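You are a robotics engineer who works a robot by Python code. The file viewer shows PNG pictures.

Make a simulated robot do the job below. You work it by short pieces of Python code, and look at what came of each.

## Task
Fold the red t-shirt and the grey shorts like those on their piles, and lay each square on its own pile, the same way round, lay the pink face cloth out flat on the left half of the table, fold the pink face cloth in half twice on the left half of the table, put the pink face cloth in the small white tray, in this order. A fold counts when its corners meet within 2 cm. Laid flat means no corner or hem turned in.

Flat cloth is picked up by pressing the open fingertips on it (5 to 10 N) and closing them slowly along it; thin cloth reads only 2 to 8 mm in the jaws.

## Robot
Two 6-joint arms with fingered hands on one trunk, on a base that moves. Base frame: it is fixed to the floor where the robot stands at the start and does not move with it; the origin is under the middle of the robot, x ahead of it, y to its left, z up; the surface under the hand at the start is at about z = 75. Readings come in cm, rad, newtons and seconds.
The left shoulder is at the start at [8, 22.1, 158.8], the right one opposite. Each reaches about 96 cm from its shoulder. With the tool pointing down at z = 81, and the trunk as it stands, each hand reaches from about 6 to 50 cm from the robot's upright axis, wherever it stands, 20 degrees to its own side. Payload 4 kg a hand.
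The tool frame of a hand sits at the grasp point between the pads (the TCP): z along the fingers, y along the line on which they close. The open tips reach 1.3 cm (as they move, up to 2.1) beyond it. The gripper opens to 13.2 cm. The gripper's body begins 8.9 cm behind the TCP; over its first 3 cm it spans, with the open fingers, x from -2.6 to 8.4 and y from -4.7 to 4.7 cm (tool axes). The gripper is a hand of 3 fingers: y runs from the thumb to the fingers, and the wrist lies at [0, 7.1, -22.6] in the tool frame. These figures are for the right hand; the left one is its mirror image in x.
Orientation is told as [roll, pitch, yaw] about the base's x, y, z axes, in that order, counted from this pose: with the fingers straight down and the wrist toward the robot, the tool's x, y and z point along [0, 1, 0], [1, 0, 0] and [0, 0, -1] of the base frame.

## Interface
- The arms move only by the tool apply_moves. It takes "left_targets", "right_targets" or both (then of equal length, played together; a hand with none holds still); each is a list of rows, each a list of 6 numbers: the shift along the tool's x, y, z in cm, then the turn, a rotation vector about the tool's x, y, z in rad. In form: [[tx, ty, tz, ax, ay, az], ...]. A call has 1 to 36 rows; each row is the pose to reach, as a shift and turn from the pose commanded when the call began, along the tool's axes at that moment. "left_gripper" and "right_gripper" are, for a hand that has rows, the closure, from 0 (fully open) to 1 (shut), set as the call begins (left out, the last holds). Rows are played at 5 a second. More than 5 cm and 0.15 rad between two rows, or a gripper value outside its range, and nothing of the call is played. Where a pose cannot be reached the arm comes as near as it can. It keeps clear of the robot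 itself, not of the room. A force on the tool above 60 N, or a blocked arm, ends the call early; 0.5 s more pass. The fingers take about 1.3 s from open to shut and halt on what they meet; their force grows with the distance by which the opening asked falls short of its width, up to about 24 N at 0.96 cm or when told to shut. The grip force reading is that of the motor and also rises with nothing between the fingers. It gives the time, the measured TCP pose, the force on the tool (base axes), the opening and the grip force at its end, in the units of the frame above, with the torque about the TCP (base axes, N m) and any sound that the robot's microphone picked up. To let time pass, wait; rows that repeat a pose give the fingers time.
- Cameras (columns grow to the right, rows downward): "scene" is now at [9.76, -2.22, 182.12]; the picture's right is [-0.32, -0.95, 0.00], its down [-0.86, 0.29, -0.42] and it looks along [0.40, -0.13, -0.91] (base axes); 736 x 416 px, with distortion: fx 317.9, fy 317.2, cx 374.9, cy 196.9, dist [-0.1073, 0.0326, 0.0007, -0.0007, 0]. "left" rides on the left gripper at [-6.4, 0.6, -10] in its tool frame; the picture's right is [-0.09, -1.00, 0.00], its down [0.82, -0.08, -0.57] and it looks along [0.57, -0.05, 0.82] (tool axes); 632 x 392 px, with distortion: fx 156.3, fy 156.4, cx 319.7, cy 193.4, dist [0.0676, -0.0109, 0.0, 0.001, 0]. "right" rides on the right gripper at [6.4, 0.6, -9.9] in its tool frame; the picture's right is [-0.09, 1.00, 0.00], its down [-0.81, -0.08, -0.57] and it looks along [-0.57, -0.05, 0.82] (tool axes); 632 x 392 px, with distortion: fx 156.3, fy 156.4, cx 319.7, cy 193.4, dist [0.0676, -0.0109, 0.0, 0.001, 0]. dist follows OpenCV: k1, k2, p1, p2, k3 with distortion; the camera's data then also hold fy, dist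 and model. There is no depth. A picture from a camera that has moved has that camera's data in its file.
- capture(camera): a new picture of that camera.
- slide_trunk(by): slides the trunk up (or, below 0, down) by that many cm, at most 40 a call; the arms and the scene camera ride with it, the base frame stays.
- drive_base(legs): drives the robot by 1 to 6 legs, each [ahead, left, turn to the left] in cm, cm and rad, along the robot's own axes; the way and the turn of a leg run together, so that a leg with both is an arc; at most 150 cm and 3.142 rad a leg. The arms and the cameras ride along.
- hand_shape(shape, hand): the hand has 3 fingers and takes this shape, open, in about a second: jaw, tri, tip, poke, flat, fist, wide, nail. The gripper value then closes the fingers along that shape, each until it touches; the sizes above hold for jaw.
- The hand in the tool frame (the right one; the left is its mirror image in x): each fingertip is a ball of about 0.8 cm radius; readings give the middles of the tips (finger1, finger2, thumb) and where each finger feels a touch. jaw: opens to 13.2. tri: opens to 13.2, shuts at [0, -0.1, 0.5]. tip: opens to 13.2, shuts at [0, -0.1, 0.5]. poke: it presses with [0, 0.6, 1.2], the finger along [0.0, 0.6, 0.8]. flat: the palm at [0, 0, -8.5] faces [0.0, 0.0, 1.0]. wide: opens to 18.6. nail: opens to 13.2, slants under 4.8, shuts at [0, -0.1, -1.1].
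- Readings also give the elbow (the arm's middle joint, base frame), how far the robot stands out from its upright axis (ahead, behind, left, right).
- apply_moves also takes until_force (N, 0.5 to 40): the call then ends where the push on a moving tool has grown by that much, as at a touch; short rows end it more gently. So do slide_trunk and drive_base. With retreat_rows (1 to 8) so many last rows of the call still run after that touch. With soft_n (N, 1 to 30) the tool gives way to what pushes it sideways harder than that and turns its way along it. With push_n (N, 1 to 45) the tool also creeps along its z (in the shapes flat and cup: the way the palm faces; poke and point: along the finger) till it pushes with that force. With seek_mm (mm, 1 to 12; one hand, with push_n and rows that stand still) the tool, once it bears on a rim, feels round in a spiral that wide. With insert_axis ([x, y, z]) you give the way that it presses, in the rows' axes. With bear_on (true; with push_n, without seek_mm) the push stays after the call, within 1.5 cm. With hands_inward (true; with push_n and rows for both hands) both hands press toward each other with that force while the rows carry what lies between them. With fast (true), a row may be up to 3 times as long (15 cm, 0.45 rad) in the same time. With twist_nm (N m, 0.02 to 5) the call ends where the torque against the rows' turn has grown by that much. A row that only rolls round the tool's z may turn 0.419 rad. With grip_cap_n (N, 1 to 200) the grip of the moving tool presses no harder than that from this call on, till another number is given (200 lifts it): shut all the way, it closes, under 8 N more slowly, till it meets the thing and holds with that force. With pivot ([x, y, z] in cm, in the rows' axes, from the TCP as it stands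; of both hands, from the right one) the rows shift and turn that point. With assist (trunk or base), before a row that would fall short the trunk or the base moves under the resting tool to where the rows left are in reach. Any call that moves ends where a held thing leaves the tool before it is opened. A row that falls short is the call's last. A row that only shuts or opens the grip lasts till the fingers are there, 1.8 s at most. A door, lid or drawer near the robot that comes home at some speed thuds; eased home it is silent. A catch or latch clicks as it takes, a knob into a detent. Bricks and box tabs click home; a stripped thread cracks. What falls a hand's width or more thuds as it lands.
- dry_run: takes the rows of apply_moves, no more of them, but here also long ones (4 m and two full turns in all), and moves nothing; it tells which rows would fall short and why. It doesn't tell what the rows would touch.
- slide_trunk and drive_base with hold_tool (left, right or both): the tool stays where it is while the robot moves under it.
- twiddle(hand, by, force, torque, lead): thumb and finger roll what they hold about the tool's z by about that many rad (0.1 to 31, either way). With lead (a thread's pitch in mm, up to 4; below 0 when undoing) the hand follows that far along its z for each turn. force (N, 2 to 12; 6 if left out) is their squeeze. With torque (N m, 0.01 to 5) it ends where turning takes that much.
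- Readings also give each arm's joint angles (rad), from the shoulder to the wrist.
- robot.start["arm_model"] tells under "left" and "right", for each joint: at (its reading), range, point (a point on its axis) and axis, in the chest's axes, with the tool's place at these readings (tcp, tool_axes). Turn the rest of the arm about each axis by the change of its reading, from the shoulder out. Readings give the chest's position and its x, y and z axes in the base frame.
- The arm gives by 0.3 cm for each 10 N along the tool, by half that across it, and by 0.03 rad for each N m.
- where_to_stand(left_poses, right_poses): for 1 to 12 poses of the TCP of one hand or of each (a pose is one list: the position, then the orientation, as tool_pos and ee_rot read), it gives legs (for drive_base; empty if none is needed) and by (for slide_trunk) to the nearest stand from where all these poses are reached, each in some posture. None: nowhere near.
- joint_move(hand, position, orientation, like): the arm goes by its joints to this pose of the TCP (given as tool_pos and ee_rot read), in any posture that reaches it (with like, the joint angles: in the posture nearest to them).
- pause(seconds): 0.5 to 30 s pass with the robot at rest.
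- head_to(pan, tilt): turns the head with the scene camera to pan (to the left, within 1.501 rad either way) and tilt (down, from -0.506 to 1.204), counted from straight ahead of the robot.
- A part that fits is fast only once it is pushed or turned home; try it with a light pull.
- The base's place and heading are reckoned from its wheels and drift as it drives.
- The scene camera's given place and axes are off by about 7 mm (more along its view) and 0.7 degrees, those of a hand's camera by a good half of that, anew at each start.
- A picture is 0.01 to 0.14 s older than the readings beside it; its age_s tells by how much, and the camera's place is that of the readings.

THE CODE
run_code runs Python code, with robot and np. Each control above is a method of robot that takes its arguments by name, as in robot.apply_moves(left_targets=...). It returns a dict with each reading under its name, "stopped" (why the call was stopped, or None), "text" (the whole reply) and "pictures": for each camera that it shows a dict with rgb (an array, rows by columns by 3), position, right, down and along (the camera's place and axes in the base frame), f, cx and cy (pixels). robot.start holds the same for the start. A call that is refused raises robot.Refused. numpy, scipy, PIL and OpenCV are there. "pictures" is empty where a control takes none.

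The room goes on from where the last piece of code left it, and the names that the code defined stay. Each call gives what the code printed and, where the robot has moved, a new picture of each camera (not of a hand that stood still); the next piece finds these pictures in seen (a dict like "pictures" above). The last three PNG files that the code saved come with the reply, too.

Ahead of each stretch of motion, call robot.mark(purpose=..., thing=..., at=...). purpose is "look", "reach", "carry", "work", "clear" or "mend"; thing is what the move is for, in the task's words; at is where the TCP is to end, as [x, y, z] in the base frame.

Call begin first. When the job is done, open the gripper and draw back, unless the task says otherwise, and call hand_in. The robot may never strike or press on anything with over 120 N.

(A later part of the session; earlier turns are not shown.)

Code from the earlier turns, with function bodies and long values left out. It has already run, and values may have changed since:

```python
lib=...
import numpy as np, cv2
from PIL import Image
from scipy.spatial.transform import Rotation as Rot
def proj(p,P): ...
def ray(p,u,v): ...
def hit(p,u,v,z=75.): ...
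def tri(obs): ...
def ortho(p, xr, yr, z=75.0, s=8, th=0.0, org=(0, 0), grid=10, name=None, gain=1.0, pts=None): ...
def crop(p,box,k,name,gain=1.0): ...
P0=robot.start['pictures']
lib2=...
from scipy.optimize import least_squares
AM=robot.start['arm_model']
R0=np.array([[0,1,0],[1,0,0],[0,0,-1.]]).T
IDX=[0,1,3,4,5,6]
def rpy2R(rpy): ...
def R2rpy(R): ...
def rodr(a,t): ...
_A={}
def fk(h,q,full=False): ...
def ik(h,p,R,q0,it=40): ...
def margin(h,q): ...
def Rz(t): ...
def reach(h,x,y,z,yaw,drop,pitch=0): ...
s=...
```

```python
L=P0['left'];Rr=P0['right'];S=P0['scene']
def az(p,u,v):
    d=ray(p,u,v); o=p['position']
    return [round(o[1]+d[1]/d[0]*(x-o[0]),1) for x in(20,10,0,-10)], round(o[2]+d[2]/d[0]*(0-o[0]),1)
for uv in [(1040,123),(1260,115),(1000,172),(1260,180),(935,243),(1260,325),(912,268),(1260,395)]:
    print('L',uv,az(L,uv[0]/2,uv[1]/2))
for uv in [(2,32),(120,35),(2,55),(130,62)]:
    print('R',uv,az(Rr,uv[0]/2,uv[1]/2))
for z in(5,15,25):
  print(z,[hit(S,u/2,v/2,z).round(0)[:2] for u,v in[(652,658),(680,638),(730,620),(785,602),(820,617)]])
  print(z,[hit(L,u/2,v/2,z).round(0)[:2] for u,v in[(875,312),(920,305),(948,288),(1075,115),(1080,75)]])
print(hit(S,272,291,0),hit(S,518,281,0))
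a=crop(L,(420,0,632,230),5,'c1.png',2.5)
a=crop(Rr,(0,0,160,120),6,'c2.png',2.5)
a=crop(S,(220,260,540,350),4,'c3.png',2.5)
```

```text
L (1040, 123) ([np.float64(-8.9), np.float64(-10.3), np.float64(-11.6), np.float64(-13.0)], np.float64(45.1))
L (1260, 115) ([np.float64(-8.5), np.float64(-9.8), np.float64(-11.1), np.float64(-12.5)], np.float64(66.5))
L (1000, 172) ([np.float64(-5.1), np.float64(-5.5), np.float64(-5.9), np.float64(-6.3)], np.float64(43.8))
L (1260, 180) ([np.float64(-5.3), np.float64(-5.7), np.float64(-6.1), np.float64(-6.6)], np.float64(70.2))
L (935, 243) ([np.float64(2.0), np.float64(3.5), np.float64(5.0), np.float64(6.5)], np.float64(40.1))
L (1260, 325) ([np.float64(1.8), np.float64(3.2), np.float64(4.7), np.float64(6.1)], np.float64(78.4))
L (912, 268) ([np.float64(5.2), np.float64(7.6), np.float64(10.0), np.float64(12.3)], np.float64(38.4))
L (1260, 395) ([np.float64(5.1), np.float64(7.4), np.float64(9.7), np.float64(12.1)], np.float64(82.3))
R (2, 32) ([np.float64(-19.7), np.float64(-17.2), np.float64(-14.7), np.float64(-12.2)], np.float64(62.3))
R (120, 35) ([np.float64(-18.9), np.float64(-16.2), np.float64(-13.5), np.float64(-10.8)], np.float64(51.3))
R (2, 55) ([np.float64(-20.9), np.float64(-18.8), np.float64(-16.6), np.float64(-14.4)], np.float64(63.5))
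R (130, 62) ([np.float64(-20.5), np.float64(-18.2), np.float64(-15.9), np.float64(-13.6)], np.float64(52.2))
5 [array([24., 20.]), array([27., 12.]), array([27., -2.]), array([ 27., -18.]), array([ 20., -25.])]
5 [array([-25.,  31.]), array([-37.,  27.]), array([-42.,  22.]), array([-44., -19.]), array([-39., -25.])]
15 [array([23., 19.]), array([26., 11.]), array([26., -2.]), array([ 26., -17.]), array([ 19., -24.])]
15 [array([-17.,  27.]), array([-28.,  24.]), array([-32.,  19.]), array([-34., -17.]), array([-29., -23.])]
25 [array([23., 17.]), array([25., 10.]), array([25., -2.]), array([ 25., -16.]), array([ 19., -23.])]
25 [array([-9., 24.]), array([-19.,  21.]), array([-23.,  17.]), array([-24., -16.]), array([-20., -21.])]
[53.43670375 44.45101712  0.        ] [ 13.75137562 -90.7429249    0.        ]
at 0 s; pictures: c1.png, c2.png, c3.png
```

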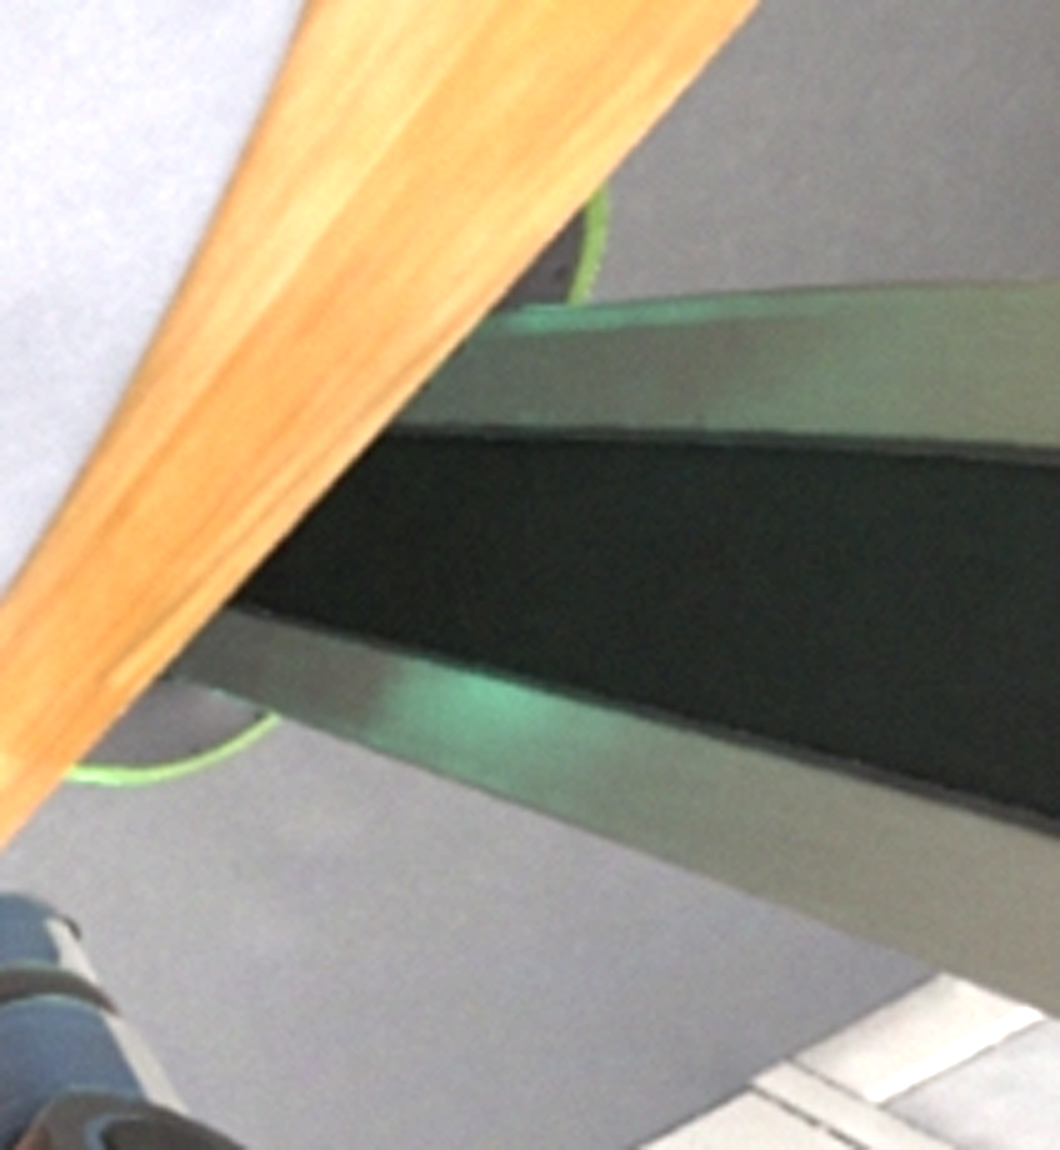

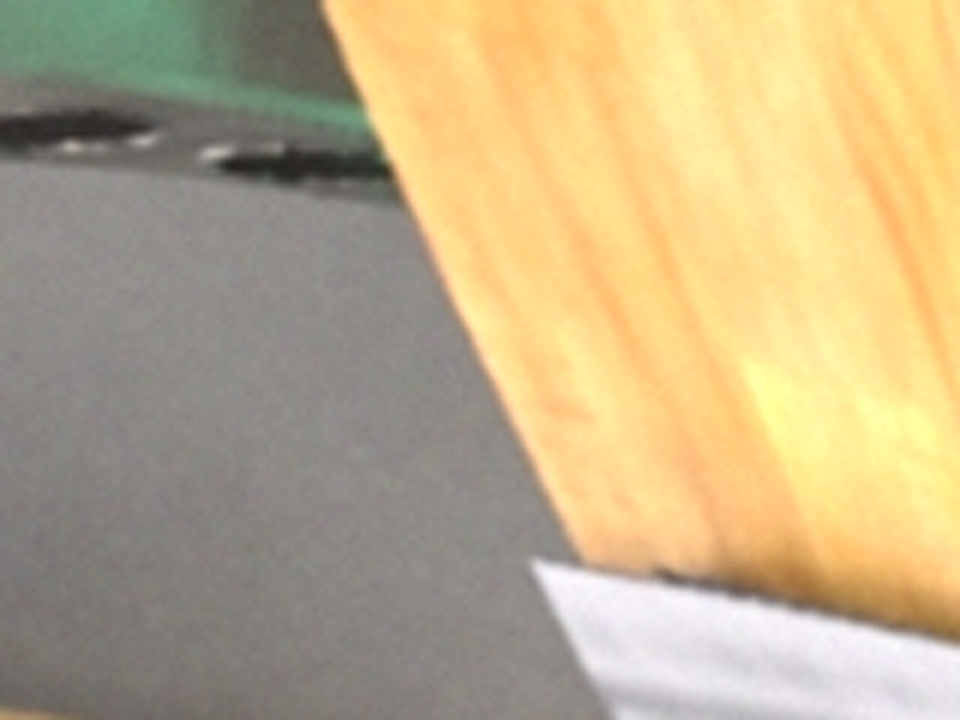

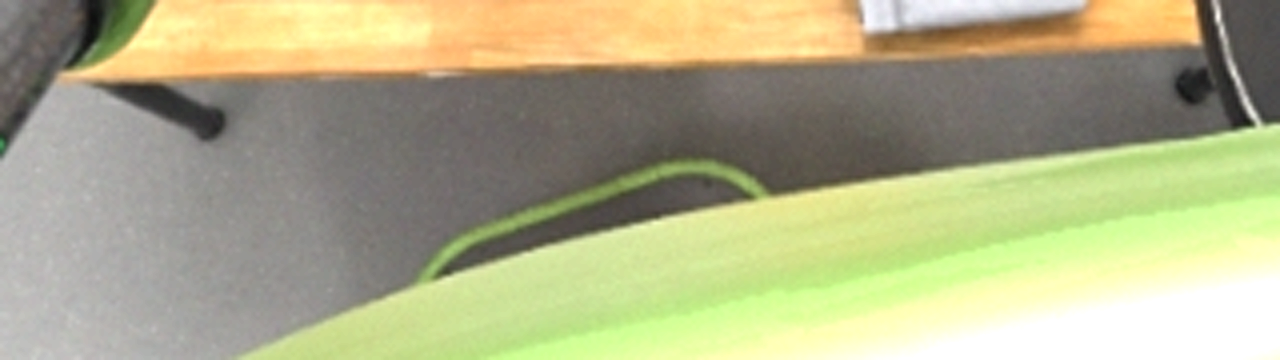

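```python
lib3 = r'''
from scipy.interpolate import CubicSpline, PchipInterpolator
from scipy.spatial.transform import Slerp
TH=-0.286
RT=Rz(TH)
def T2B(p): return RT@np.asarray(p,float)
def B2T(p): return RT.T@np.asarray(p,float)
def hitT(p,u,v,z=75.): return B2T(hit(p,u,v,z))
def projT(p,P): return proj(p,np.asarray(P,float)@RT.T)
HS=('left','right')
def upd(r):
    global ST
    ST={k:v for k,v in r.items()}
    LOG.append({k:v for k,v in r.items() if k not in('pictures',)})
    return r
def ori(yaw,tu=0.,tv=0.):
    # table frame; yaw in deg; tu,tv: the fingers lean (deg) so that they point toward +u / +v
    w=np.radians([tv,-tu,0.])
    return Rot.from_rotvec(w).as_matrix()@Rz(np.radians(yaw))@R0
def unori(R):
    z=R[:,2]; ax=np.cross([0,0,-1.],z); n=np.linalg.norm(ax)
    w=ax/n*np.arctan2(n,-z[2]) if n>1e-9 else np.zeros(3)
    Y=Rot.from_rotvec(-w).as_matrix()@R@R0.T
    return np.array([np.degrees(np.arctan2(Y[1,0],Y[0,0])),-np.degrees(w[1]),np.degrees(w[0])])
def cur(h):
    return B2T(ST[h+'_tool_pos']), RT.T@rpy2R(ST[h+'_ee_rot'])
def cur6(h):
    p,R=cur(h); return np.r_[p,unori(R)]
def status(r=None):
    r=r or ST
    print('t',r['t'],'stopped',r['stopped'],'base',np.round(B2T([*r['robot x, y, heading'][:2],0])[:2],1),r['robot x, y, heading'][2],'chest z',r['chest position'][2])
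    for h in HS:
        print(' ',h,np.round(cur6(h),1),'F',np.round(B2T(r[h+'_wrist_force']),1),'w',r[h+'_grip_width'],'gf',r[h+'_grip_force'],'q',np.round(np.array(r[h+'_joint angles'])[IDX],2))
    for k in r:
        if 'sound' in k or 'touch' in k or 'heard' in k: print('  ',k,r[k])
def full6(h,w,prev):
    w=list(w)
    if len(w)==3: w+=list(prev[3:])
    elif len(w)==4: w+=[0,0]
    return np.array(w,float)
def plan(W,step=3.5,rstep=0.13,ease=True,nmin=1):
    # W: {hand:[waypoints (u,v,z[,yaw[,tu,tv]])]}, same count for both hands; smooth curve through them
    P={}
    for h,ws in W.items():
        a=[cur6(h)]
        for w in ws: a.append(full6(h,w,a[-1]))
        a=np.array(a)
        while a[0,3]-a[1,3]>200: a[0,3]-=360
        while a[0,3]-a[1,3]<-200: a[0,3]+=360
        P[h]=a
    n=len(next(iter(P.values())))
    def cost(a,b): return max(np.linalg.norm(a[:3]-b[:3])/step,Rot.from_matrix(ori(*a[3:]).T@ori(*b[3:])).magnitude()/rstep,1e-4)
    seg=[max(max(cost(a[i],a[i+1]),abs(np.radians(a[i,3]-a[i+1,3]))/rstep) for a in P.values()) for i in range(n-1)]
    s=np.r_[0,np.cumsum(seg)]
    F={h:PchipInterpolator(s,a) for h,a in P.items()}
    ss=np.linspace(0,s[-1],200); D={h:F[h](ss) for h in F}
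    c=np.r_[0,np.cumsum([max(cost(D[h][i],D[h][i+1]) for h in F) for i in range(199)])]
    tot=c[-1]
    if ease and tot>2:
        N=max(int(np.ceil(tot+1.4)),nmin); w=np.ones(N); w[0]=0.45; w[-1]=0.3
        if N>5: w[1]=0.9;w[-2]=0.75
        while tot/w.sum()>1.0: w=np.r_[w[:len(w)//2],1,w[len(w)//2:]]
    else:
        w=np.ones(max(int(np.ceil(tot)),nmin))
    cc=np.cumsum(w)/w.sum()*tot
    sq=np.interp(cc,c,ss)
    return {h:F[h](sq) for h in F}
def rows_of(h,path,base=None):
    p0,Rs=base or cur(h)
    return [[*map(float,Rs.T@(w[:3]-p0)),*map(float,Rot.from_matrix(Rs.T@ori(*w[3:])).as_rotvec())] for w in path]
def chest():
    return B2T(ST['chest position']), RT.T@np.array(ST['chest axes']).T
def check(paths,ch=None,q0=None,verbose=True):
    c,Rc=ch or chest(); out={}
    for h,path in paths.items():
        q=np.array(ST[h+'_joint angles'])[IDX] if q0 is None else q0[h]
        Q=[q];E=[];EL=[]
        for w in path:
            q,e=ik(h,Rc.T@(w[:3]-c)+[-0.3,0,0.4],Rc.T@ori(*w[3:]),q);Q.append(q);E.append(e)
            EL.append(c+Rc@fk(h,q,True)[2][2])
        Q=np.array(Q);M=np.array([margin(h,q) for q in Q[1:]])
        if verbose: print(' chk',h,'n',len(path),'err %.2f'%max(E),'margin',M.min(0).round(2),'maxdq',np.abs(np.diff(Q,axis=0)).max(0).round(2),'|q5|min %.2f'%np.abs(Q[:,4]).min(),'elbow zmin %.0f'%np.min(np.array(EL)[:,2]),'qend',Q[-1].round(2))
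        out[h]=(Q,max(E))
    return out
def dry(paths):
    r=robot.dry_run(**{h+'_targets':rows_of(h,p[:36]) for h,p in paths.items()}); print(r['text'][:700]); return r
def play(paths,grip=None,hold=0,**kw):
    paths={h:np.vstack([p]+[p[-1:]]*hold) for h,p in paths.items()}
    n=len(next(iter(paths.values()))); k=int(np.ceil(n/36)); idx=np.array_split(np.arange(n),k)
    for j,ii in enumerate(idx):
        a={h+'_targets':rows_of(h,p[ii]) for h,p in paths.items()}
        if grip and j==0:
            for h,g in grip.items(): a[h+'_gripper']=float(g)
        r=upd(robot.apply_moves(**a,**kw))
        if r['stopped']: print('STOPPED',r['stopped']); break
    return r
def go(W,grip=None,step=3.5,rstep=0.13,hold=0,nmin=1,force=False,**kw):
    paths=plan(W,step,rstep,nmin=nmin); o=check(paths,verbose=False)
    if max(v[1] for v in o.values())>0.6 and not force:
        check(paths); raise RuntimeError('unreachable by model')
    return play(paths,grip,hold,**kw)
def mark(purpose,thing,atT): robot.mark(purpose=purpose,thing=thing,at=[round(float(x),1) for x in T2B(atT[:3])])
def cap(c):
    r=robot.capture(camera=c); return r['pictures'][c]
def capm(c,n=4):
    ps=[cap(c) for i in range(n)]; p=dict(ps[-1]); p['rgb']=np.mean([q['rgb'].astype(float) for q in ps],0).round().astype(np.uint8); return p
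def orthoT(p,ur,vr,name=None,z=75.,s=10,grid=5,gain=1.2,pts=None): return ortho(p,ur,vr,z=z,s=s,th=TH,grid=grid,name=name,gain=gain,pts=pts)
'''
open('lib3.py','w').write(lib3); LOG=[]; exec(lib3); upd(robot.start); status()
np.set_printoptions(suppress=True,linewidth=160)
hd=np.degrees(0.286)
def RB(x,y,z): return B2T([x,y,z])
W={'left':[[*RB(44,22,106),hd+70],[*RB(30,38,113),hd+135]],'right':[[*RB(44,-37,106),hd-70],[*RB(30,-38,113),hd-135]]}
paths=plan(W); check(paths); dry(paths)
orthoT(P0['scene'],(25,110),(-95,70),'o_s.png',s=8,grid=10)
```

```text
t 0.0 stopped None base [ 0.4 -0.2] 0.002 chest z 158.8
  left [53.6 18.7 97.2 16.4 -0.1  0.1] F [0.2 1.3 0.9] w 13.2 gf 0.0 q [-0.34  0.67  0.67  0.23 -1.99  0.36]
  right [ 65.9 -17.8  97.1  16.4   0.1   0. ] F [ 0.9 -0.2  0. ] w 13.19 gf 0.1 q [ 0.23  0.65  0.7  -0.17 -2.02 -0.26]
 chk left n 20 err 7.39 margin [0.97 0.94 0.23 2.06 0.   1.13] maxdq [0.09 0.09 0.19 0.07 0.01 0.12] |q5|min 1.99 elbow zmin 121 qend [ 0.89 -0.22  2.33  0.8  -2.01  1.87]
 chk right n 20 err 15.07 margin [0.97 0.94 0.23 2.05 0.   1.13] maxdq [0.05 0.06 0.14 0.1  0.01 0.15] |q5|min 2.01 elbow zmin 121 qend [ 0.89 -0.22  2.34  0.8  -2.01  1.87]
left hand would fall short: row 1, 2, 3, 4, 5, 6, 7, 8, 9, 10, 11, 12, 13, 14, 15, 16, 17, 18, 19, 20 (row 1: joint 5 at its end (1 is at the shoulder); short by 0.5 cm and 0.017 rad; no clear posture reaches the last pose from here; it does with the base 0.0 cm ahead and 10.0 to the left; it does with the tool turned by [0.262, 0.0, 0.0] rad about the base axes; with assist the robot looks for a place from which the rows are in reach)
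right hand would fall short: row 1, 2, 3, 4, 5, 6, 7, 8, 9, 10, 11, 12, 13, 14, 15, 16, 17, 18, 19, 20 (row 1: joint 5 at its end (1 is at the shoulder); short by 0.8 cm and 0.052 rad; no clear posture reaches the last pose from here; it does with the base -10
at 0 s; pictures: scene, o_s.png
```

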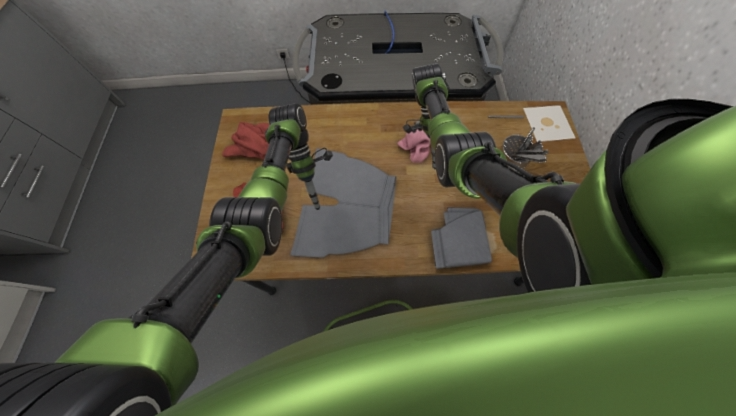

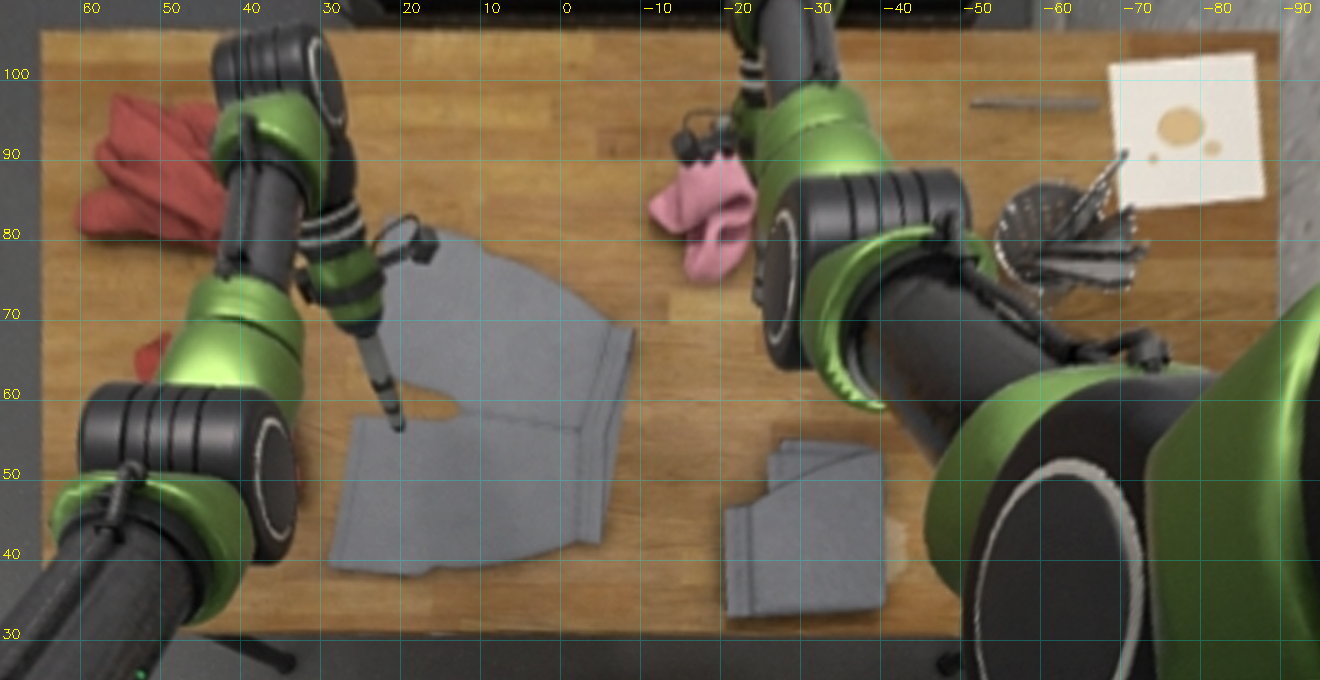

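```python
def ikbest(h,p,R):
    best=None
    sg=1 if h=='left' else -1
    for q0 in([0,0.5,1.3,0.7,-1.3,2.0],[0,0.2,2,0.5,-1.8,2.4],[0,0.3,1.2,1.2,-1.5,1.5]):
        q,e=ik(h,p,R,np.array(q0),50)
        if best is None or e<best[1]-0.01: best=(q,e)
        if e<0.05: break
    return best
for cz in(137,130):
  for (yaw,tu,tv) in[(135,0,0),(160,0,0),(90,0,0),(135,25,-20),(90,20,-30)]:
    print('chest',cz,'yaw',yaw,tu,tv,'  x=15..85, for y=0 | y=25')
    for z in(115,100,88,76):
        s=''
        for y in(0,25):
            for x in range(15,90,5):
                q,e=ikbest('left',np.array([x,y,z-cz]),ori(yaw,tu,tv))
                s+='#' if e<0.1 else '.'
            s+=' | '
        print('   ',z,s)
```

```text
chest 137 yaw 135 0 0   x=15..85, for y=0 | y=25
    115 ........######. | ..........####. | 
    100 .....#########. | ....##########. | 
    88 .....########.. | .############.. | 
    76 ....########... | ############... | 
chest 137 yaw 160 0 0   x=15..85, for y=0 | y=25
    115 ............... | .........###### | 
    100 ............... | .....#########. | 
    88 ............... | ..############. | 
    76 ............... | ############... | 
chest 137 yaw 90 0 0   x=15..85, for y=0 | y=25
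    115 ..........###.. | ............... | 
    100 ...##########.. | ...........##.. | 
    88 ############... | ........####... | 
    76 ###########.... | .##########.... | 
chest 137 yaw 135 25 -20   x=15..85, for y=0 | y=25
    115 .......######## | ......######### | 
    100 ....########### | ....########### | 
    88 ....##########. | ...###########. | 
    76 .############.. | ..###########.. | 
chest 137 yaw 90 20 -30   x=15..85, for y=0 | y=25
    115 ......######### | .......#######. | 
    100 ....##########. | .......######.. | 
    88 .############.. | ......######... | 
    76 ###########.... | .....######.... | 
chest 130 yaw 135 0 0   x=15..85, for y=0 | y=25
    115 .........#####. | ...........###. | 
    100 ......########. | ........######. | 
    88 .....########.. | ....##########. | 
    76 ....#########.. | #############.. | 
chest 130 yaw 160 0 0   x=15..85, for y=0 | y=25
    115 ............... | ..........##### | 
    100 ............... | ......######### | 
    88 ............... | ....##########. | 
    76 ............... | #############.. | 
chest 130 yaw 90 0 0   x=15..85, for y=0 | y=25
    115 ...........##.. | ............... | 
    100 ........#####.. | ............#.. | 
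    88 ..###########.. | ..........###.. | 
    76 ############... | ....########... | 
chest 130 yaw 135 25 -20   x=15..85, for y=0 | y=25
    115 .......######## | ......######### | 
    100 ......######### | .....########## | 
    88 ....########### | ...############ | 
    76 ....##########. | ..############. | 
chest 130 yaw 90 20 -30   x=15..85, for y=0 | y=25
    115 ......######### | ....##########. | 
    100 .....#########. | .......#######. | 
    88 .#############. | .......######.. | 
    76 .###########... | ......######... |
at 0 s; pictures: none, as the robot has not moved
```

```python
lib4 = r'''
def qnow(h): return np.array(ST[h+'_joint angles'])[IDX]
OFF=np.array([-0.3,0,0.4])
def fkT(h,q,ch=None):
    c,Rc=ch or chest(); p,R=fk(h,q); return c+Rc@(p-OFF),Rc@R
def iksoft(h,p,R,q0,mg=0.05,wo=6.):
    rng=_A[h]['rng']; lo=rng[:,0]+mg; hi=rng[:,1]-mg; lo[2]=0.2
    def f(q):
        pp,RR=fk(h,q); return np.r_[(p-pp)*3,wo*Rot.from_matrix(R@RR.T).as_rotvec(),0.05*(q-q0)]
    s=least_squares(f,np.clip(q0,lo+1e-4,hi-1e-4),bounds=(lo,hi)); return s.x
def soften(paths,mg=0.05):
    # where the asked turn is out of the wrist's range, take the nearest turn that is in range
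    c,Rc=chest(); out={}
    for h,path in paths.items():
        q=qnow(h); o=[]
        for w in path:
            p=Rc.T@(w[:3]-c)+OFF; R=Rc.T@ori(*w[3:])
            q2,e=ik(h,p,R,q)
            if e>0.05 or margin(h,q2).min()<mg or q2[2]<0.2:
                q2=iksoft(h,p,R,q,mg); pp,RR=fkT(h,q2); a=unori(RR)
                a[0]+=360*np.round((w[3]-a[0])/360); o.append(np.r_[pp,a])
            else: o.append(w)
            q=q2
        out[h]=np.array(o)
    return out
def densify(paths,step=4.5,rstep=0.14):
    prev={h:cur6(h) for h in paths}; out={h:[] for h in paths}
    for h in paths: prev[h][3]+=360*np.round((paths[h][0][3]-prev[h][3])/360)
    for i in range(len(next(iter(paths.values())))):
        k=max(int(np.ceil(max(np.linalg.norm(paths[h][i][:3]-prev[h][:3])/step,Rot.from_matrix(ori(*paths[h][i][3:]).T@ori(*prev[h][3:])).magnitude()/rstep))) for h in paths); k=max(k,1)
        for h in paths:
            for j in range(1,k+1): out[h].append(prev[h]+(paths[h][i]-prev[h])*j/k)
            prev[h]=paths[h][i]
    return {h:np.array(v) for h,v in out.items()}
def splan(W,step=3.5,rstep=0.125,nmin=1,mg=0.05,verbose=True):
    p0=plan(W,step,rstep,nmin=nmin); p=soften(p0,mg)
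    if verbose:
        for h in p:
            dr=[np.degrees(Rot.from_matrix(ori(*a[3:]).T@ori(*b[3:])).magnitude()) for a,b in zip(p0[h],p[h])]
            print(' soft',h,'max turn dev %.0f end %.0f'%(max(dr),dr[-1]),'pos dev %.1f'%np.linalg.norm(p0[h][:,:3]-p[h][:,:3],axis=1).max(),'end',p[h][-1].round(1))
    return densify(p)
'''
open('lib4.py','w').write(lib4); exec(lib4)
W={'left':[[*RB(46,20,101),hd+80],[*RB(33,36,112),hd+160]],'right':[[*RB(46,-33,101),hd-80],[*RB(33,-36,112),hd-160]]}
paths=splan(W); check(paths); dry(paths)
print(paths['left'].round(0))
```

```text
soft left max turn dev 134 end 0 pos dev 2.7 end [ 21.5  43.8 112.  176.4   0.    0. ]
 soft right max turn dev 132 end 0 pos dev 2.6 end [  41.8  -25.2  112.  -143.6    0.     0. ]
 chk left n 72 err 146.33 margin [1.53 0.   0.   0.34 0.04 0.  ] maxdq [0.18 1.21 0.22 2.48 1.04 0.11] |q5|min 0.69 elbow zmin 135 qend [-0.33  2.16  0.03 -1.72 -1.44  3.  ]
 chk right n 72 err 102.87 margin [0.77 0.   0.   0.89 0.   0.  ] maxdq [0.05 1.25 0.31 1.11 0.42 4.75] |q5|min 1.41 elbow zmin 133 qend [ 1.01  2.16  0.03  1.46 -1.47 -3.  ]
left hand would fall short: row 35 (row 35: joint 5 at its end (1 is at the shoulder); short by 0.5 cm and 0.07 rad; another posture of the arm reaches the last pose; with assist the robot looks for a place from which the rows are in reach)
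left fingertips at the last pose, as now bent (base frame): [[36.7, 35.6, 112.2], [37.3, 33.6, 113.3], [38.4, 27.3, 99.8]]
right fingertips at the last pose, as now bent (base frame): [[35.5, -39.1, 112.0], [36.2, -37.3, 113.4], [39.1, -30.1, 100.6]]
[[  53.   19.   97.   20.   -5.    0.]
 [  52.   20.   97.   25.   -8.   -0.]
 [  51.   22.   97.   32.  -12.   -1.]
 [  50.   22.   98.   34.  -14.   -2.]
 [  50.   22.   98.   36.  -15.   -2.]
 [  49.   23.   98.   38.  -16.   -3.]
 [  49.   24.   98.   42.  -18.   -2.]
 [  48.   24.   98.   46.  -20.   -2.]
 [  47.   25.   98.   51.  -23.   -2.]
 [  47.   25.   98.   55.  -25.   -2.]
 [  46.   26.   98.   59.  -28.   -2.]
 [  45.   27.   99.   64.  -30.   -2.]
 [  45.   27.   99.   68.  -32.   -3.]
 [  44.   28.   99.   72.  -35.   -3.]
 [  43.   28.   99.   75.  -37.   -4.]
 [  43.   29.   99.   79.  -39.   -5.]
 [  42.   30.  100.   83.  -42.   -6.]
 [  41.   30.  100.   86.  -44.   -7.]
 [  41.   31.  100.   90.  -46.   -9.]
 [  40.   31.  100.   94.  -48.  -10.]
 [  38.   32.  101.  101.  -52.  -13.]
 [  38.   33.  101.  105.  -54.  -15.]
 [  37.   33.  101.  108.  -56.  -17.]
 [  36.   34.  102.  112.  -58.  -19.]
 [  36.   35.  102.  116.  -60.  -21.]
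 [  35.   35.  102.  121.  -62.  -23.]
 [  34.   36.  103.  125.  -64.  -25.]
 [  33.   36.  103.  130.  -66.  -28.]
 [  33.   37.  104.  134.  -68.  -30.]
 [  32.   37.  104.  140.  -70.  -33.]
 [  31.   38.  104.  146.  -72.  -35.]
 [  31.   38.  105.  152.  -74.  -38.]
 [  30.   39.  105.  159.  -76.  -41.]
 [  29.   40.  106.  168.  -77.  -44.]
 [  28.   40.  106.  176.  -79.  -47.]
 [  28.   41.  106.  182.  -80.  -48.]
 [  28.   41.  106.  187.  -80.  -49.]
 [  27.   41.  107.  193.  -81.  -50.]
 [  27.   42.  107.  193.  -85.  -42.]
 [  27.   42.  107.  192.  -88.  -34.]
 [  27.   42.  107.  192.  -92.  -25.]
 [  27.   42.  107.  192.  -95.  -17.]
 [  26.   42.  107.  191.  -99.   -9.]
 [  26.   42.  107.  191. -102.   -1.]
 [  26.   43.  107.  191. -106.    7.]
 [  26.   43.  107.  190. -109.   16.]
 [  26.   43.  107.  189. -110.   23.]
 [  25.   43.  108.  188. -110.   30.]
 [  25.   43.  108.  187. -110.   37.]
 [  25.   43.  108.  187. -110.   45.]
 [  25.   43.  108.  186. -111.   52.]
 [  25.   44.  108.  185. -111.   59.]
 [  25.   44.  108.  184. -111.   67.]
 [  24.   44.  108.  183. -111.   74.]
 [  24.   44.  109.  182. -105.   70.]
 [  24.   44.  109.  182.  -98.   65.]
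 [  24.   44.  109.  181.  -92.   61.]
 [  24.   44.  109.  181.  -85.   57.]
 [  24.   44.  109.  180.  -79.   52.]
 [  23.   44.  110.  180.  -72.   48.]
 [  23.   44.  110.  179.  -65.   43.]
 [  23.   44.  110.  179.  -59.   39.]
 [  23.   44.  110.  178.  -52.   35.]
 [  23.   44.  110.  178.  -46.   30.]
 [  23.   44.  110.  177.  -39.   26.]
 [  23.   44.  111.  177.  -33.   22.]
 [  23.   44.  111.  176.  -26.   17.]
 [  22.   44.  111.  176.  -20.   13.]
 [  22.   44.  111.  175.  -13.    9.]
 [  22.   44.  111.  175.   -7.    4.]
 [  22.   44.  112.  174.   -0.   -0.]
 [  22.   44.  112.  176.    0.    0.]]
at 0 s; pictures: scene
```

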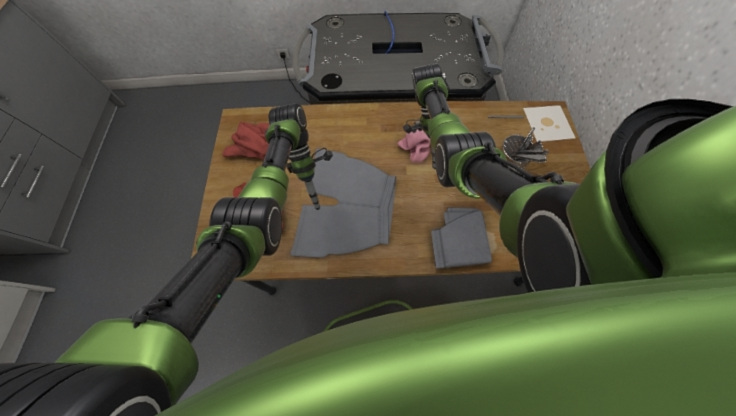

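```python
lib5 = r'''
def solve(h,w,ch=None,q0=None):
    c,Rc=ch or chest(); p=Rc.T@(np.array(w[:3],float)-c)+OFF; R=Rc.T@ori(*w[3:])
    if q0 is not None:
        q,e=ik(h,p,R,q0,60)
        if e<0.05: return q,e
    return ikbest(h,p,R)
def jplan(W,step=4.0,rstep=0.135):
    Qs={}
    for h,ws in W.items():
        Q=[qnow(h)]
        for w in ws:
            q,e=solve(h,full6(h,w,cur6(h)),q0=Q[-1])
            if e>0.1: print('NO IK',h,w,round(e,1),q.round(2))
            Q.append(q)
        Qs[h]=np.array(Q)
    n=len(next(iter(Qs.values())))
    s=np.r_[0,np.cumsum([max(np.abs(Q[i+1]-Q[i]).max() for Q in Qs.values())+1e-3 for i in range(n-1)])]
    F={h:PchipInterpolator(s,Q) for h,Q in Qs.items()}
    ss=np.linspace(0,s[-1],150); D={h:[fkT(h,q) for q in F[h](ss)] for h in F}
    c=np.r_[0,np.cumsum([max(max(np.linalg.norm(D[h][i][0]-D[h][i+1][0])/step,Rot.from_matrix(D[h][i][1].T@D[h][i+1][1]).magnitude()/rstep,1e-5) for h in F) for i in range(149)])]
    tot=c[-1]; N=max(int(np.ceil(tot+1.4)),3); w=np.ones(N); w[0]=0.45; w[-1]=0.3
    if N>5: w[1]=0.9;w[-2]=0.75
    while tot/w.sum()>1.0: w=np.r_[w[:len(w)//2],1,w[len(w)//2:]]
    sq=np.interp(np.cumsum(w)/w.sum()*tot,c,ss); out={}
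    for h in F:
        o=[];y=cur6(h)[3]
        for q in F[h](sq):
            p,R=fkT(h,q);a=unori(R);a[0]+=360*np.round((y-a[0])/360);y=a[0];o.append(np.r_[p,a])
        out[h]=np.array(o)
    return out
'''
open('lib5.py','w').write(lib5); exec(lib5)
W={'left':[[*RB(33,35,112),hd+158]],'right':[[*RB(33,-35,112),hd-158]]}
paths=jplan(W); check(paths); dry(paths)
print(np.c_[paths['left'],paths['right']].round(0))
```

```text
chk left n 24 err 0.01 margin [1.16 0.84 0.19 2.25 0.02 0.76] maxdq [0.05 0.05 0.08 0.02 0.01 0.09] |q5|min 1.68 elbow zmin 121 qend [ 0.71 -0.31  2.38  0.61 -1.68  2.24]
 chk right n 24 err 0.27 margin [1.16 0.84 0.19 2.25 0.   0.76] maxdq [0.02 0.05 0.08 0.04 0.02 0.12] |q5|min 1.68 elbow zmin 121 qend [ 0.7  -0.31  2.38  0.61 -1.68  2.24]
every row is in reach
left fingertips at the last pose, as now bent (base frame): [[26.4, 39.0, 111.5], [25.5, 36.8, 111.5], [39.7, 32.3, 111.6]]
right fingertips at the last pose, as now bent (base frame): [[26.3, -38.8, 111.7], [25.4, -36.6, 111.7], [39.7, -32.1, 111.8]]
[[  53.   20.   97.   19.    1.    1.   66.  -18.   97.   14.    2.   -1.]
 [  53.   22.   97.   25.    2.    3.   66.  -19.   97.    8.    5.   -3.]
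 [  53.   25.   97.   32.    3.    5.   66.  -21.   96.    1.    8.   -5.]
 [  53.   27.   96.   39.    4.    7.   66.  -22.   96.   -5.   10.   -7.]
 [  52.   30.   97.   46.    4.    8.   66.  -23.   96.  -12.   12.   -9.]
 [  51.   32.   97.   53.    4.   10.   66.  -24.   97.  -19.   13.  -12.]
 [  50.   34.   97.   60.    3.   12.   65.  -26.   97.  -26.   14.  -14.]
 [  49.   36.   97.   67.    3.   13.   64.  -27.   97.  -34.   14.  -17.]
 [  47.   38.   98.   74.    2.   14.   63.  -28.   98.  -41.   14.  -19.]
 [  46.   40.   98.   81.    1.   15.   62.  -28.   98.  -49.   14.  -20.]
 [  44.   41.   99.   88.   -0.   15.   61.  -29.   99.  -56.   13.  -22.]
 [  42.   43.   99.   96.   -1.   15.   60.  -30.   99.  -64.   11.  -23.]
 [  40.   44.  100.  103.   -3.   15.   58.  -30.  100.  -71.   10.  -23.]
 [  38.   45.  101.  110.   -4.   14.   56.  -30.  101.  -79.    8.  -23.]
 [  36.   45.  102.  118.   -4.   13.   55.  -31.  102.  -87.    6.  -22.]
 [  34.   46.  102.  125.   -5.   12.   53.  -30.  103.  -94.    5.  -21.]
 [  32.   46.  103.  132.   -5.   11.   51.  -30.  104. -101.    3.  -20.]
 [  30.   46.  105.  139.   -6.    9.   50.  -30.  105. -108.    2.  -17.]
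 [  28.   46.  106.  146.   -5.    7.   48.  -29.  106. -115.    1.  -15.]
 [  26.   45.  107.  153.   -5.    6.   46.  -28.  107. -122.   -0.  -12.]
 [  25.   45.  109.  160.   -4.    4.   45.  -27.  109. -129.   -0.   -8.]
 [  23.   44.  110.  167.   -2.    2.   43.  -26.  110. -135.   -0.   -4.]
 [  22.   43.  111.  172.   -1.    1.   42.  -25.  111. -140.   -0.   -1.]
 [  22.   43.  112.  174.   -0.    0.   42.  -24.  112. -142.   -0.    0.]]
at 0 s; pictures: scene
```

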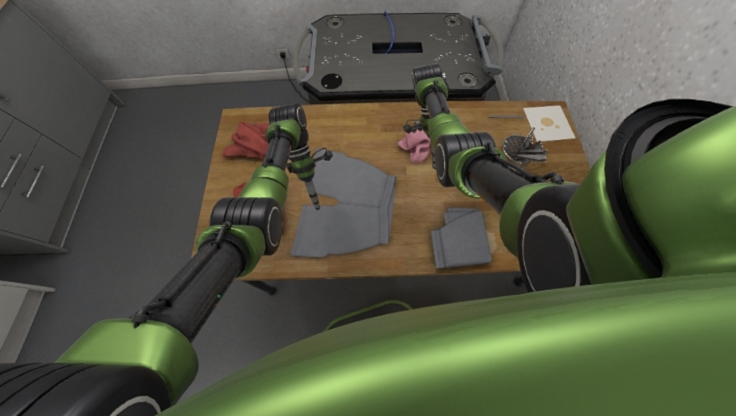

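```python
mark('reach','grey shorts',[48,43,92])
r=play(paths,grip={'left':0.6,'right':0.6}); status()
print(r['left_fingertips'],r['right_fingertips'])
r=upd(robot.drive_base(legs=[[16.2,4.5,-0.288]])); status()
r=upd(robot.head_to(pan=0.0,tilt=1.127))
r=upd(robot.slide_trunk(by=-21)); status()
print(r['text'])
```

```text
t 6.0 stopped None base [ 0.4 -0.2] 0.002 chest z 158.74
  left [ 21.5  42.9 112.  174.5  -0.1   0.1] F [-0.4  0.1  0.2] w 5.31 gf 0.0 q [ 0.71 -0.31  2.38  0.61 -1.67  2.23]
  right [  41.2  -24.1  112.  -141.5    0.1    0.1] F [-0.4  0.9  0.2] w 5.28 gf 0.1 q [ 0.7  -0.32  2.38  0.61 -1.66  2.23]
[[-1.22, 3.41, 0.49], [1.18, 3.41, 0.54], [-0.03, -3.55, 0.37]] [[1.12, 3.38, 0.54], [-1.13, 3.38, 0.48], [0.0, -3.48, 0.4]]
t 8.2 stopped None base [15.6  6.5] -0.294 chest z 158.75
  left [ 48.2  41.6 112.  157.8   0.   -0.1] F [ 0.6  0.3 -0.1] w 5.31 gf 0.0 q [ 0.71 -0.31  2.38  0.62 -1.67  2.23]
  right [  47.9  -28.2  112.  -158.     0.1    0. ] F [ 0.1  0.1 -0.7] w 5.28 gf 0.1 q [ 0.71 -0.32  2.38  0.61 -1.66  2.23]
t 12.6 stopped None base [15.5  6.5] -0.294 chest z 137.86
  left [ 47.9  41.6  91.3 157.8   0.1  -0.2] F [0.  0.  0.1] w 5.31 gf 0.0 q [ 0.71 -0.31  2.38  0.62 -1.67  2.23]
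  right [  47.7  -28.4   91.2 -158.     0.2    0.1] F [-0.8  0.8 -0.2] w 5.28 gf 0.0 q [ 0.7  -0.32  2.38  0.61 -1.66  2.23]
t: 12.6
left_tool_pos: [57.69, 26.4, 91.27]
left_ee_rot: [0.002, 0.003, 2.468]
left_wrist_force: [0.0, 0.0, 0.1]
left_torque: [0.0, 0.01, -0.02]
left_grip_width: 5.31
left_grip_force: 0.0
left_shape: jaw
left_fingertips: [[-1.22, 3.41, 0.49], [1.18, 3.41, 0.54], [-0.03, -3.55, 0.37]]
left_joint angles: [0.714, -0.314, 0.0, 2.375, 0.616, -1.672, 2.234]
left_elbow: [22.86, 17.65, 100.88]
right_tool_pos: [37.75, -40.69, 91.15]
right_ee_rot: [0.0, 0.003, -3.044]
right_wrist_force: [-0.5, 1.0, -0.2]
right_torque: [0.01, 0.01, -0.03]
right_grip_width: 5.28
right_grip_force: 0.0
right_shape: jaw
right_fingertips: [[1.12, 3.38, 0.54], [-1.13, 3.38, 0.48], [0.0, -3.48, 0.4]]
right_joint angles: [0.705, -0.325, 0.0, 2.382, 0.613, -1.663, 2.234]
right_elbow: [13.16, -14.4, 101.29]
trunk travel left (down, up): [-63.0, 21.0]
robot x, y, heading: [16.74, 1.83, -0.294]
stands out: [39.9, 29.0, 44.0, 43.6]
chest position: [16.33, 1.98, 137.86]
chest axes: [[0.9585, -0.285, -0.0007], [0.285, 0.9585, 0.0], [0.0006, -0.0002, 1.0]]
head pan, tilt: [0.0, 1.127]
at 13 s; pictures: scene, right, left
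```

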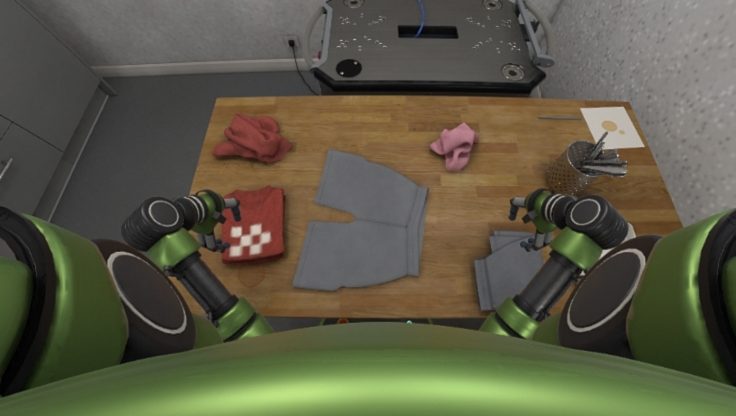

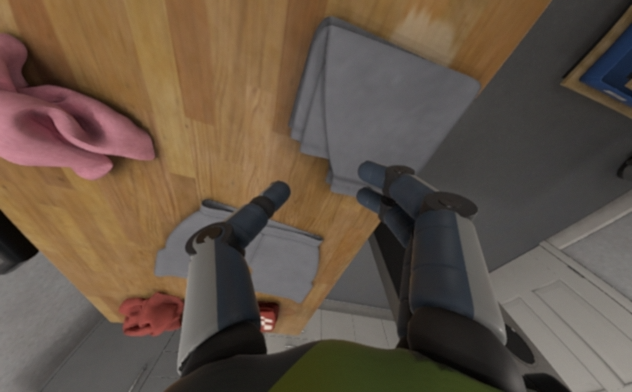

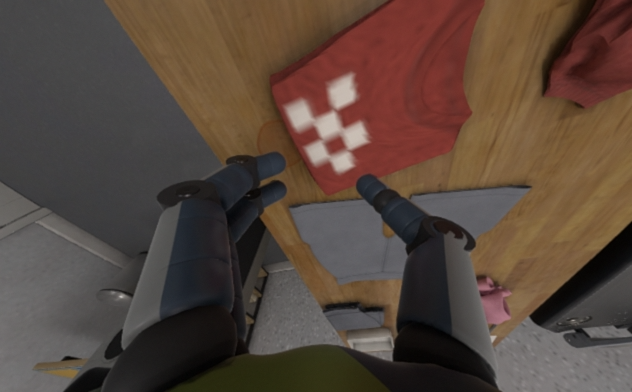

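```python
P1={c:capm(c,6) for c in('scene','left','right')}
for c,p in P1.items(): print(c,B2T(p['position']).round(1),B2T(p['along']).round(3))
orthoT(P1['scene'],(28,108),(-50,70),'o_s.png',s=12,grid=5)
orthoT(P1['left'],(28,90),(0,65),'o_l.png',s=16,grid=5,z=75)
orthoT(P1['right'],(28,95),(-50,15),'o_r.png',s=16,grid=5,z=75,gain=1.4)
```

```text
scene [ 24.6   6.6 161.2] [ 0.428 -0.001 -0.904]
left [ 49.8  47.8 101.2] [-0.165 -0.552 -0.817]
right [ 49.4 -34.5 100.8] [-0.162  0.552 -0.818]
at 13 s; pictures: o_s.png, o_l.png, o_r.png
```

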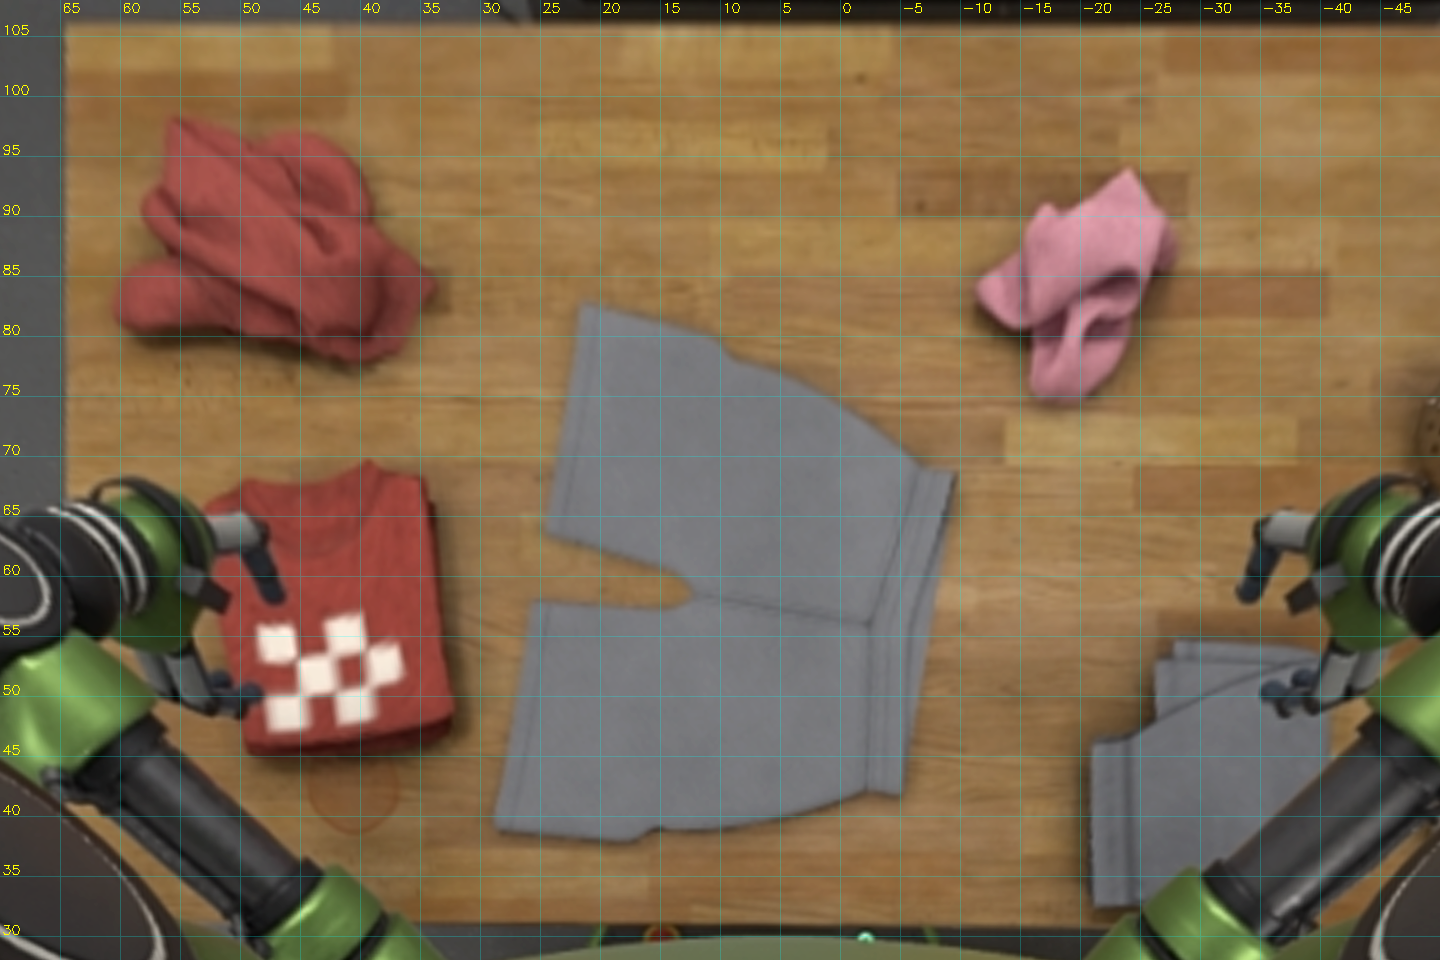

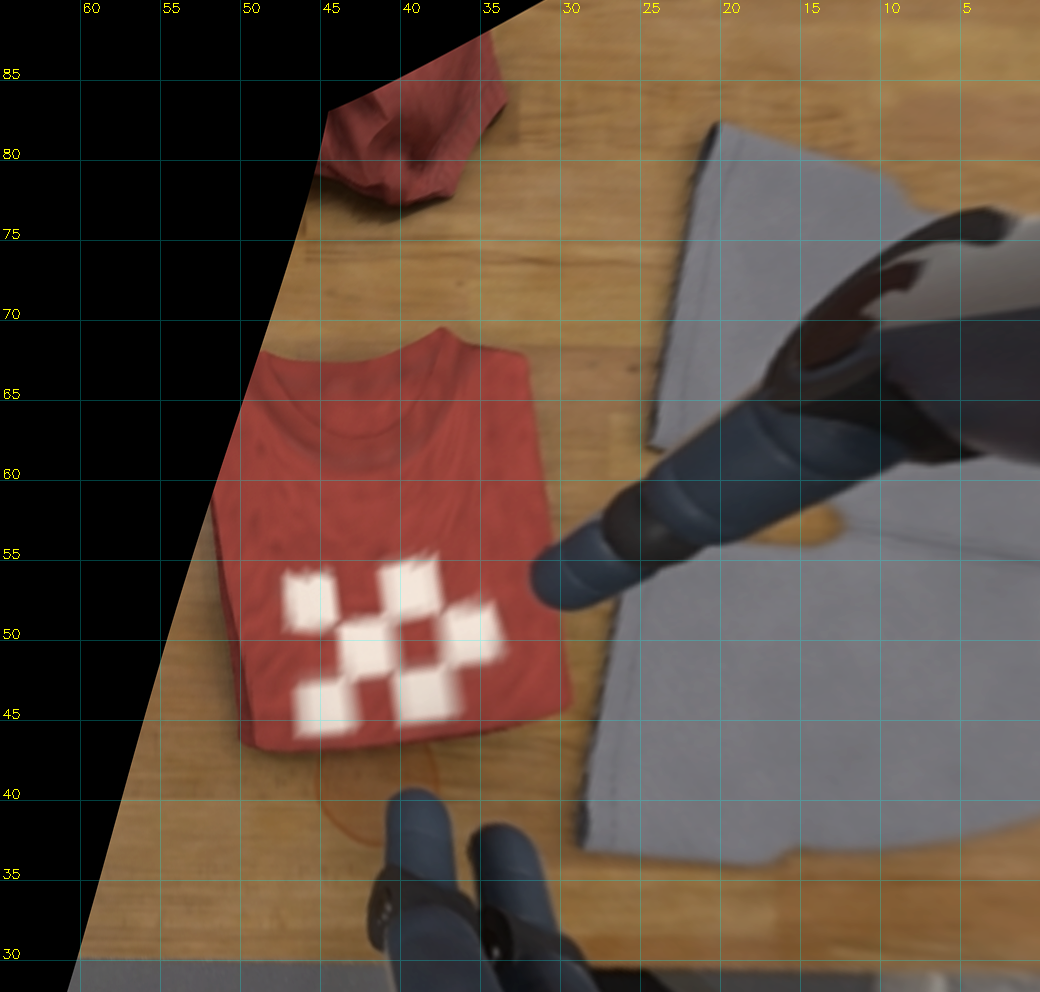

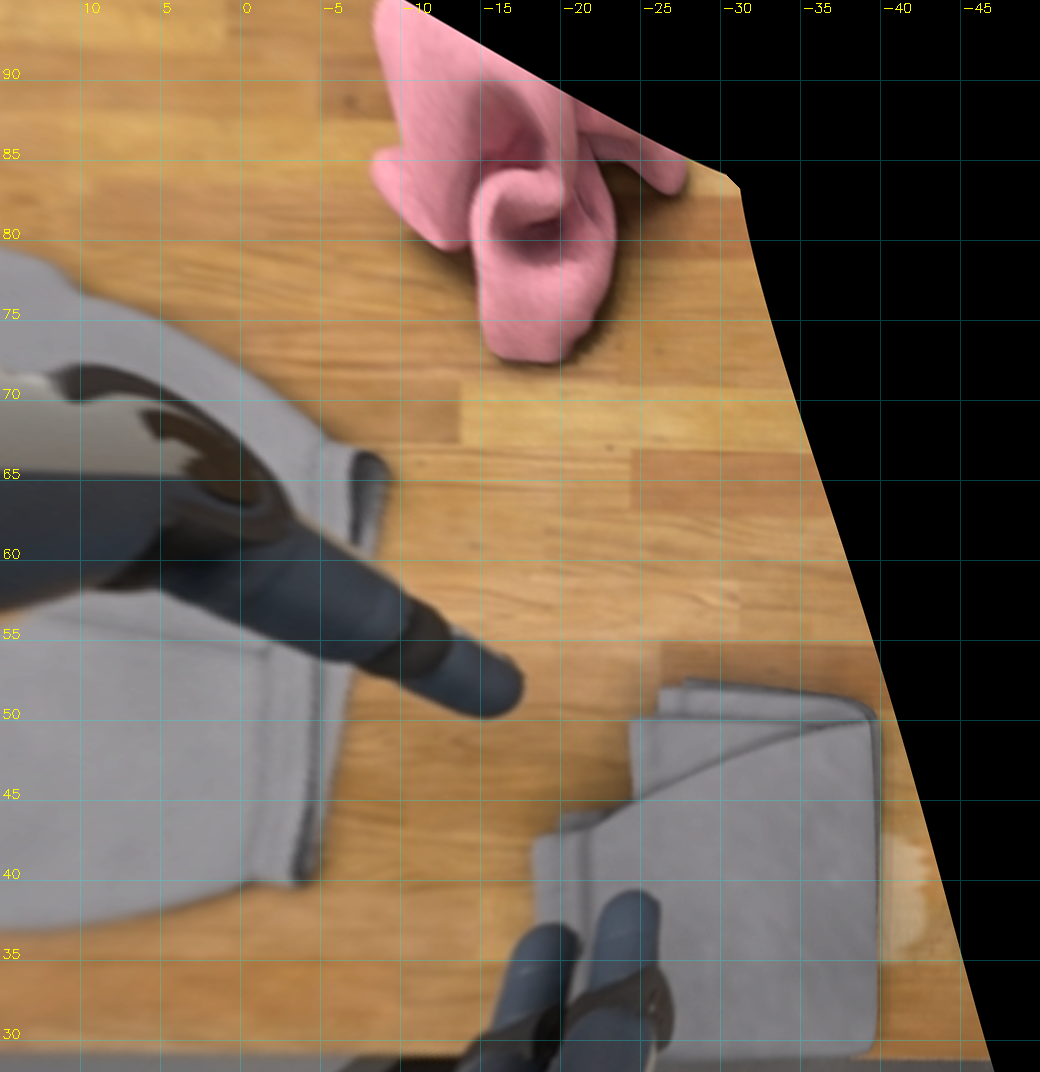

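```python
def tips(h,st=None):
    st=st or ST
    return np.array(st[h+'_tool_pos'])+np.array(st[h+'_fingertips'])@rpy2R(st[h+'_ee_rot']).T
def overlay(p,Pb,box,k,rad=0.8,gain=1.6):
    im=crop(p,box,k,None,gain).copy()
    for P in Pb:
        uv=proj(p,P); d=np.linalg.norm(P-p['position']); 
        e=proj(p,P+rad*np.cross((P-p['position'])/d,p['down'])); rr=np.linalg.norm(e-uv)
        if np.isnan(uv).any(): continue
        c=((uv-np.array(box[:2])+0.5)*k-0.5)
        cv2.circle(im,tuple(int(x) for x in c.round()),int(rr*k),(0,255,0),1)
    return im
ST1=dict(ST)
a=overlay(P1['scene'],tips('left'),(195,190,265,270),10); b=overlay(P1['scene'],tips('right'),(490,190,560,270),10)
Image.fromarray(np.hstack([a,b])).save('c1.png')
a=overlay(P1['left'],tips('left'),(230,140,410,230),7); b=overlay(P1['right'],tips('right'),(230,140,410,230),7)
Image.fromarray(np.vstack([a,b])).save('c2.png')
for h in HS: print(proj(P1['scene'],tips(h)).round(1),proj(P1[h],tips(h)).round(1))
```

```text
[[214.7 246.2]
 [223.2 250.2]
 [234.3 222.2]] [[273.8 166.7]
 [276.2 193.4]
 [364.3 188.9]]
[[533.2 246.6]
 [525.5 250.2]
 [514.3 222.9]] [[365.  167.5]
 [363.  193.9]
 [273.6 189.2]]
at 13 s; pictures: c1.png, c2.png
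```

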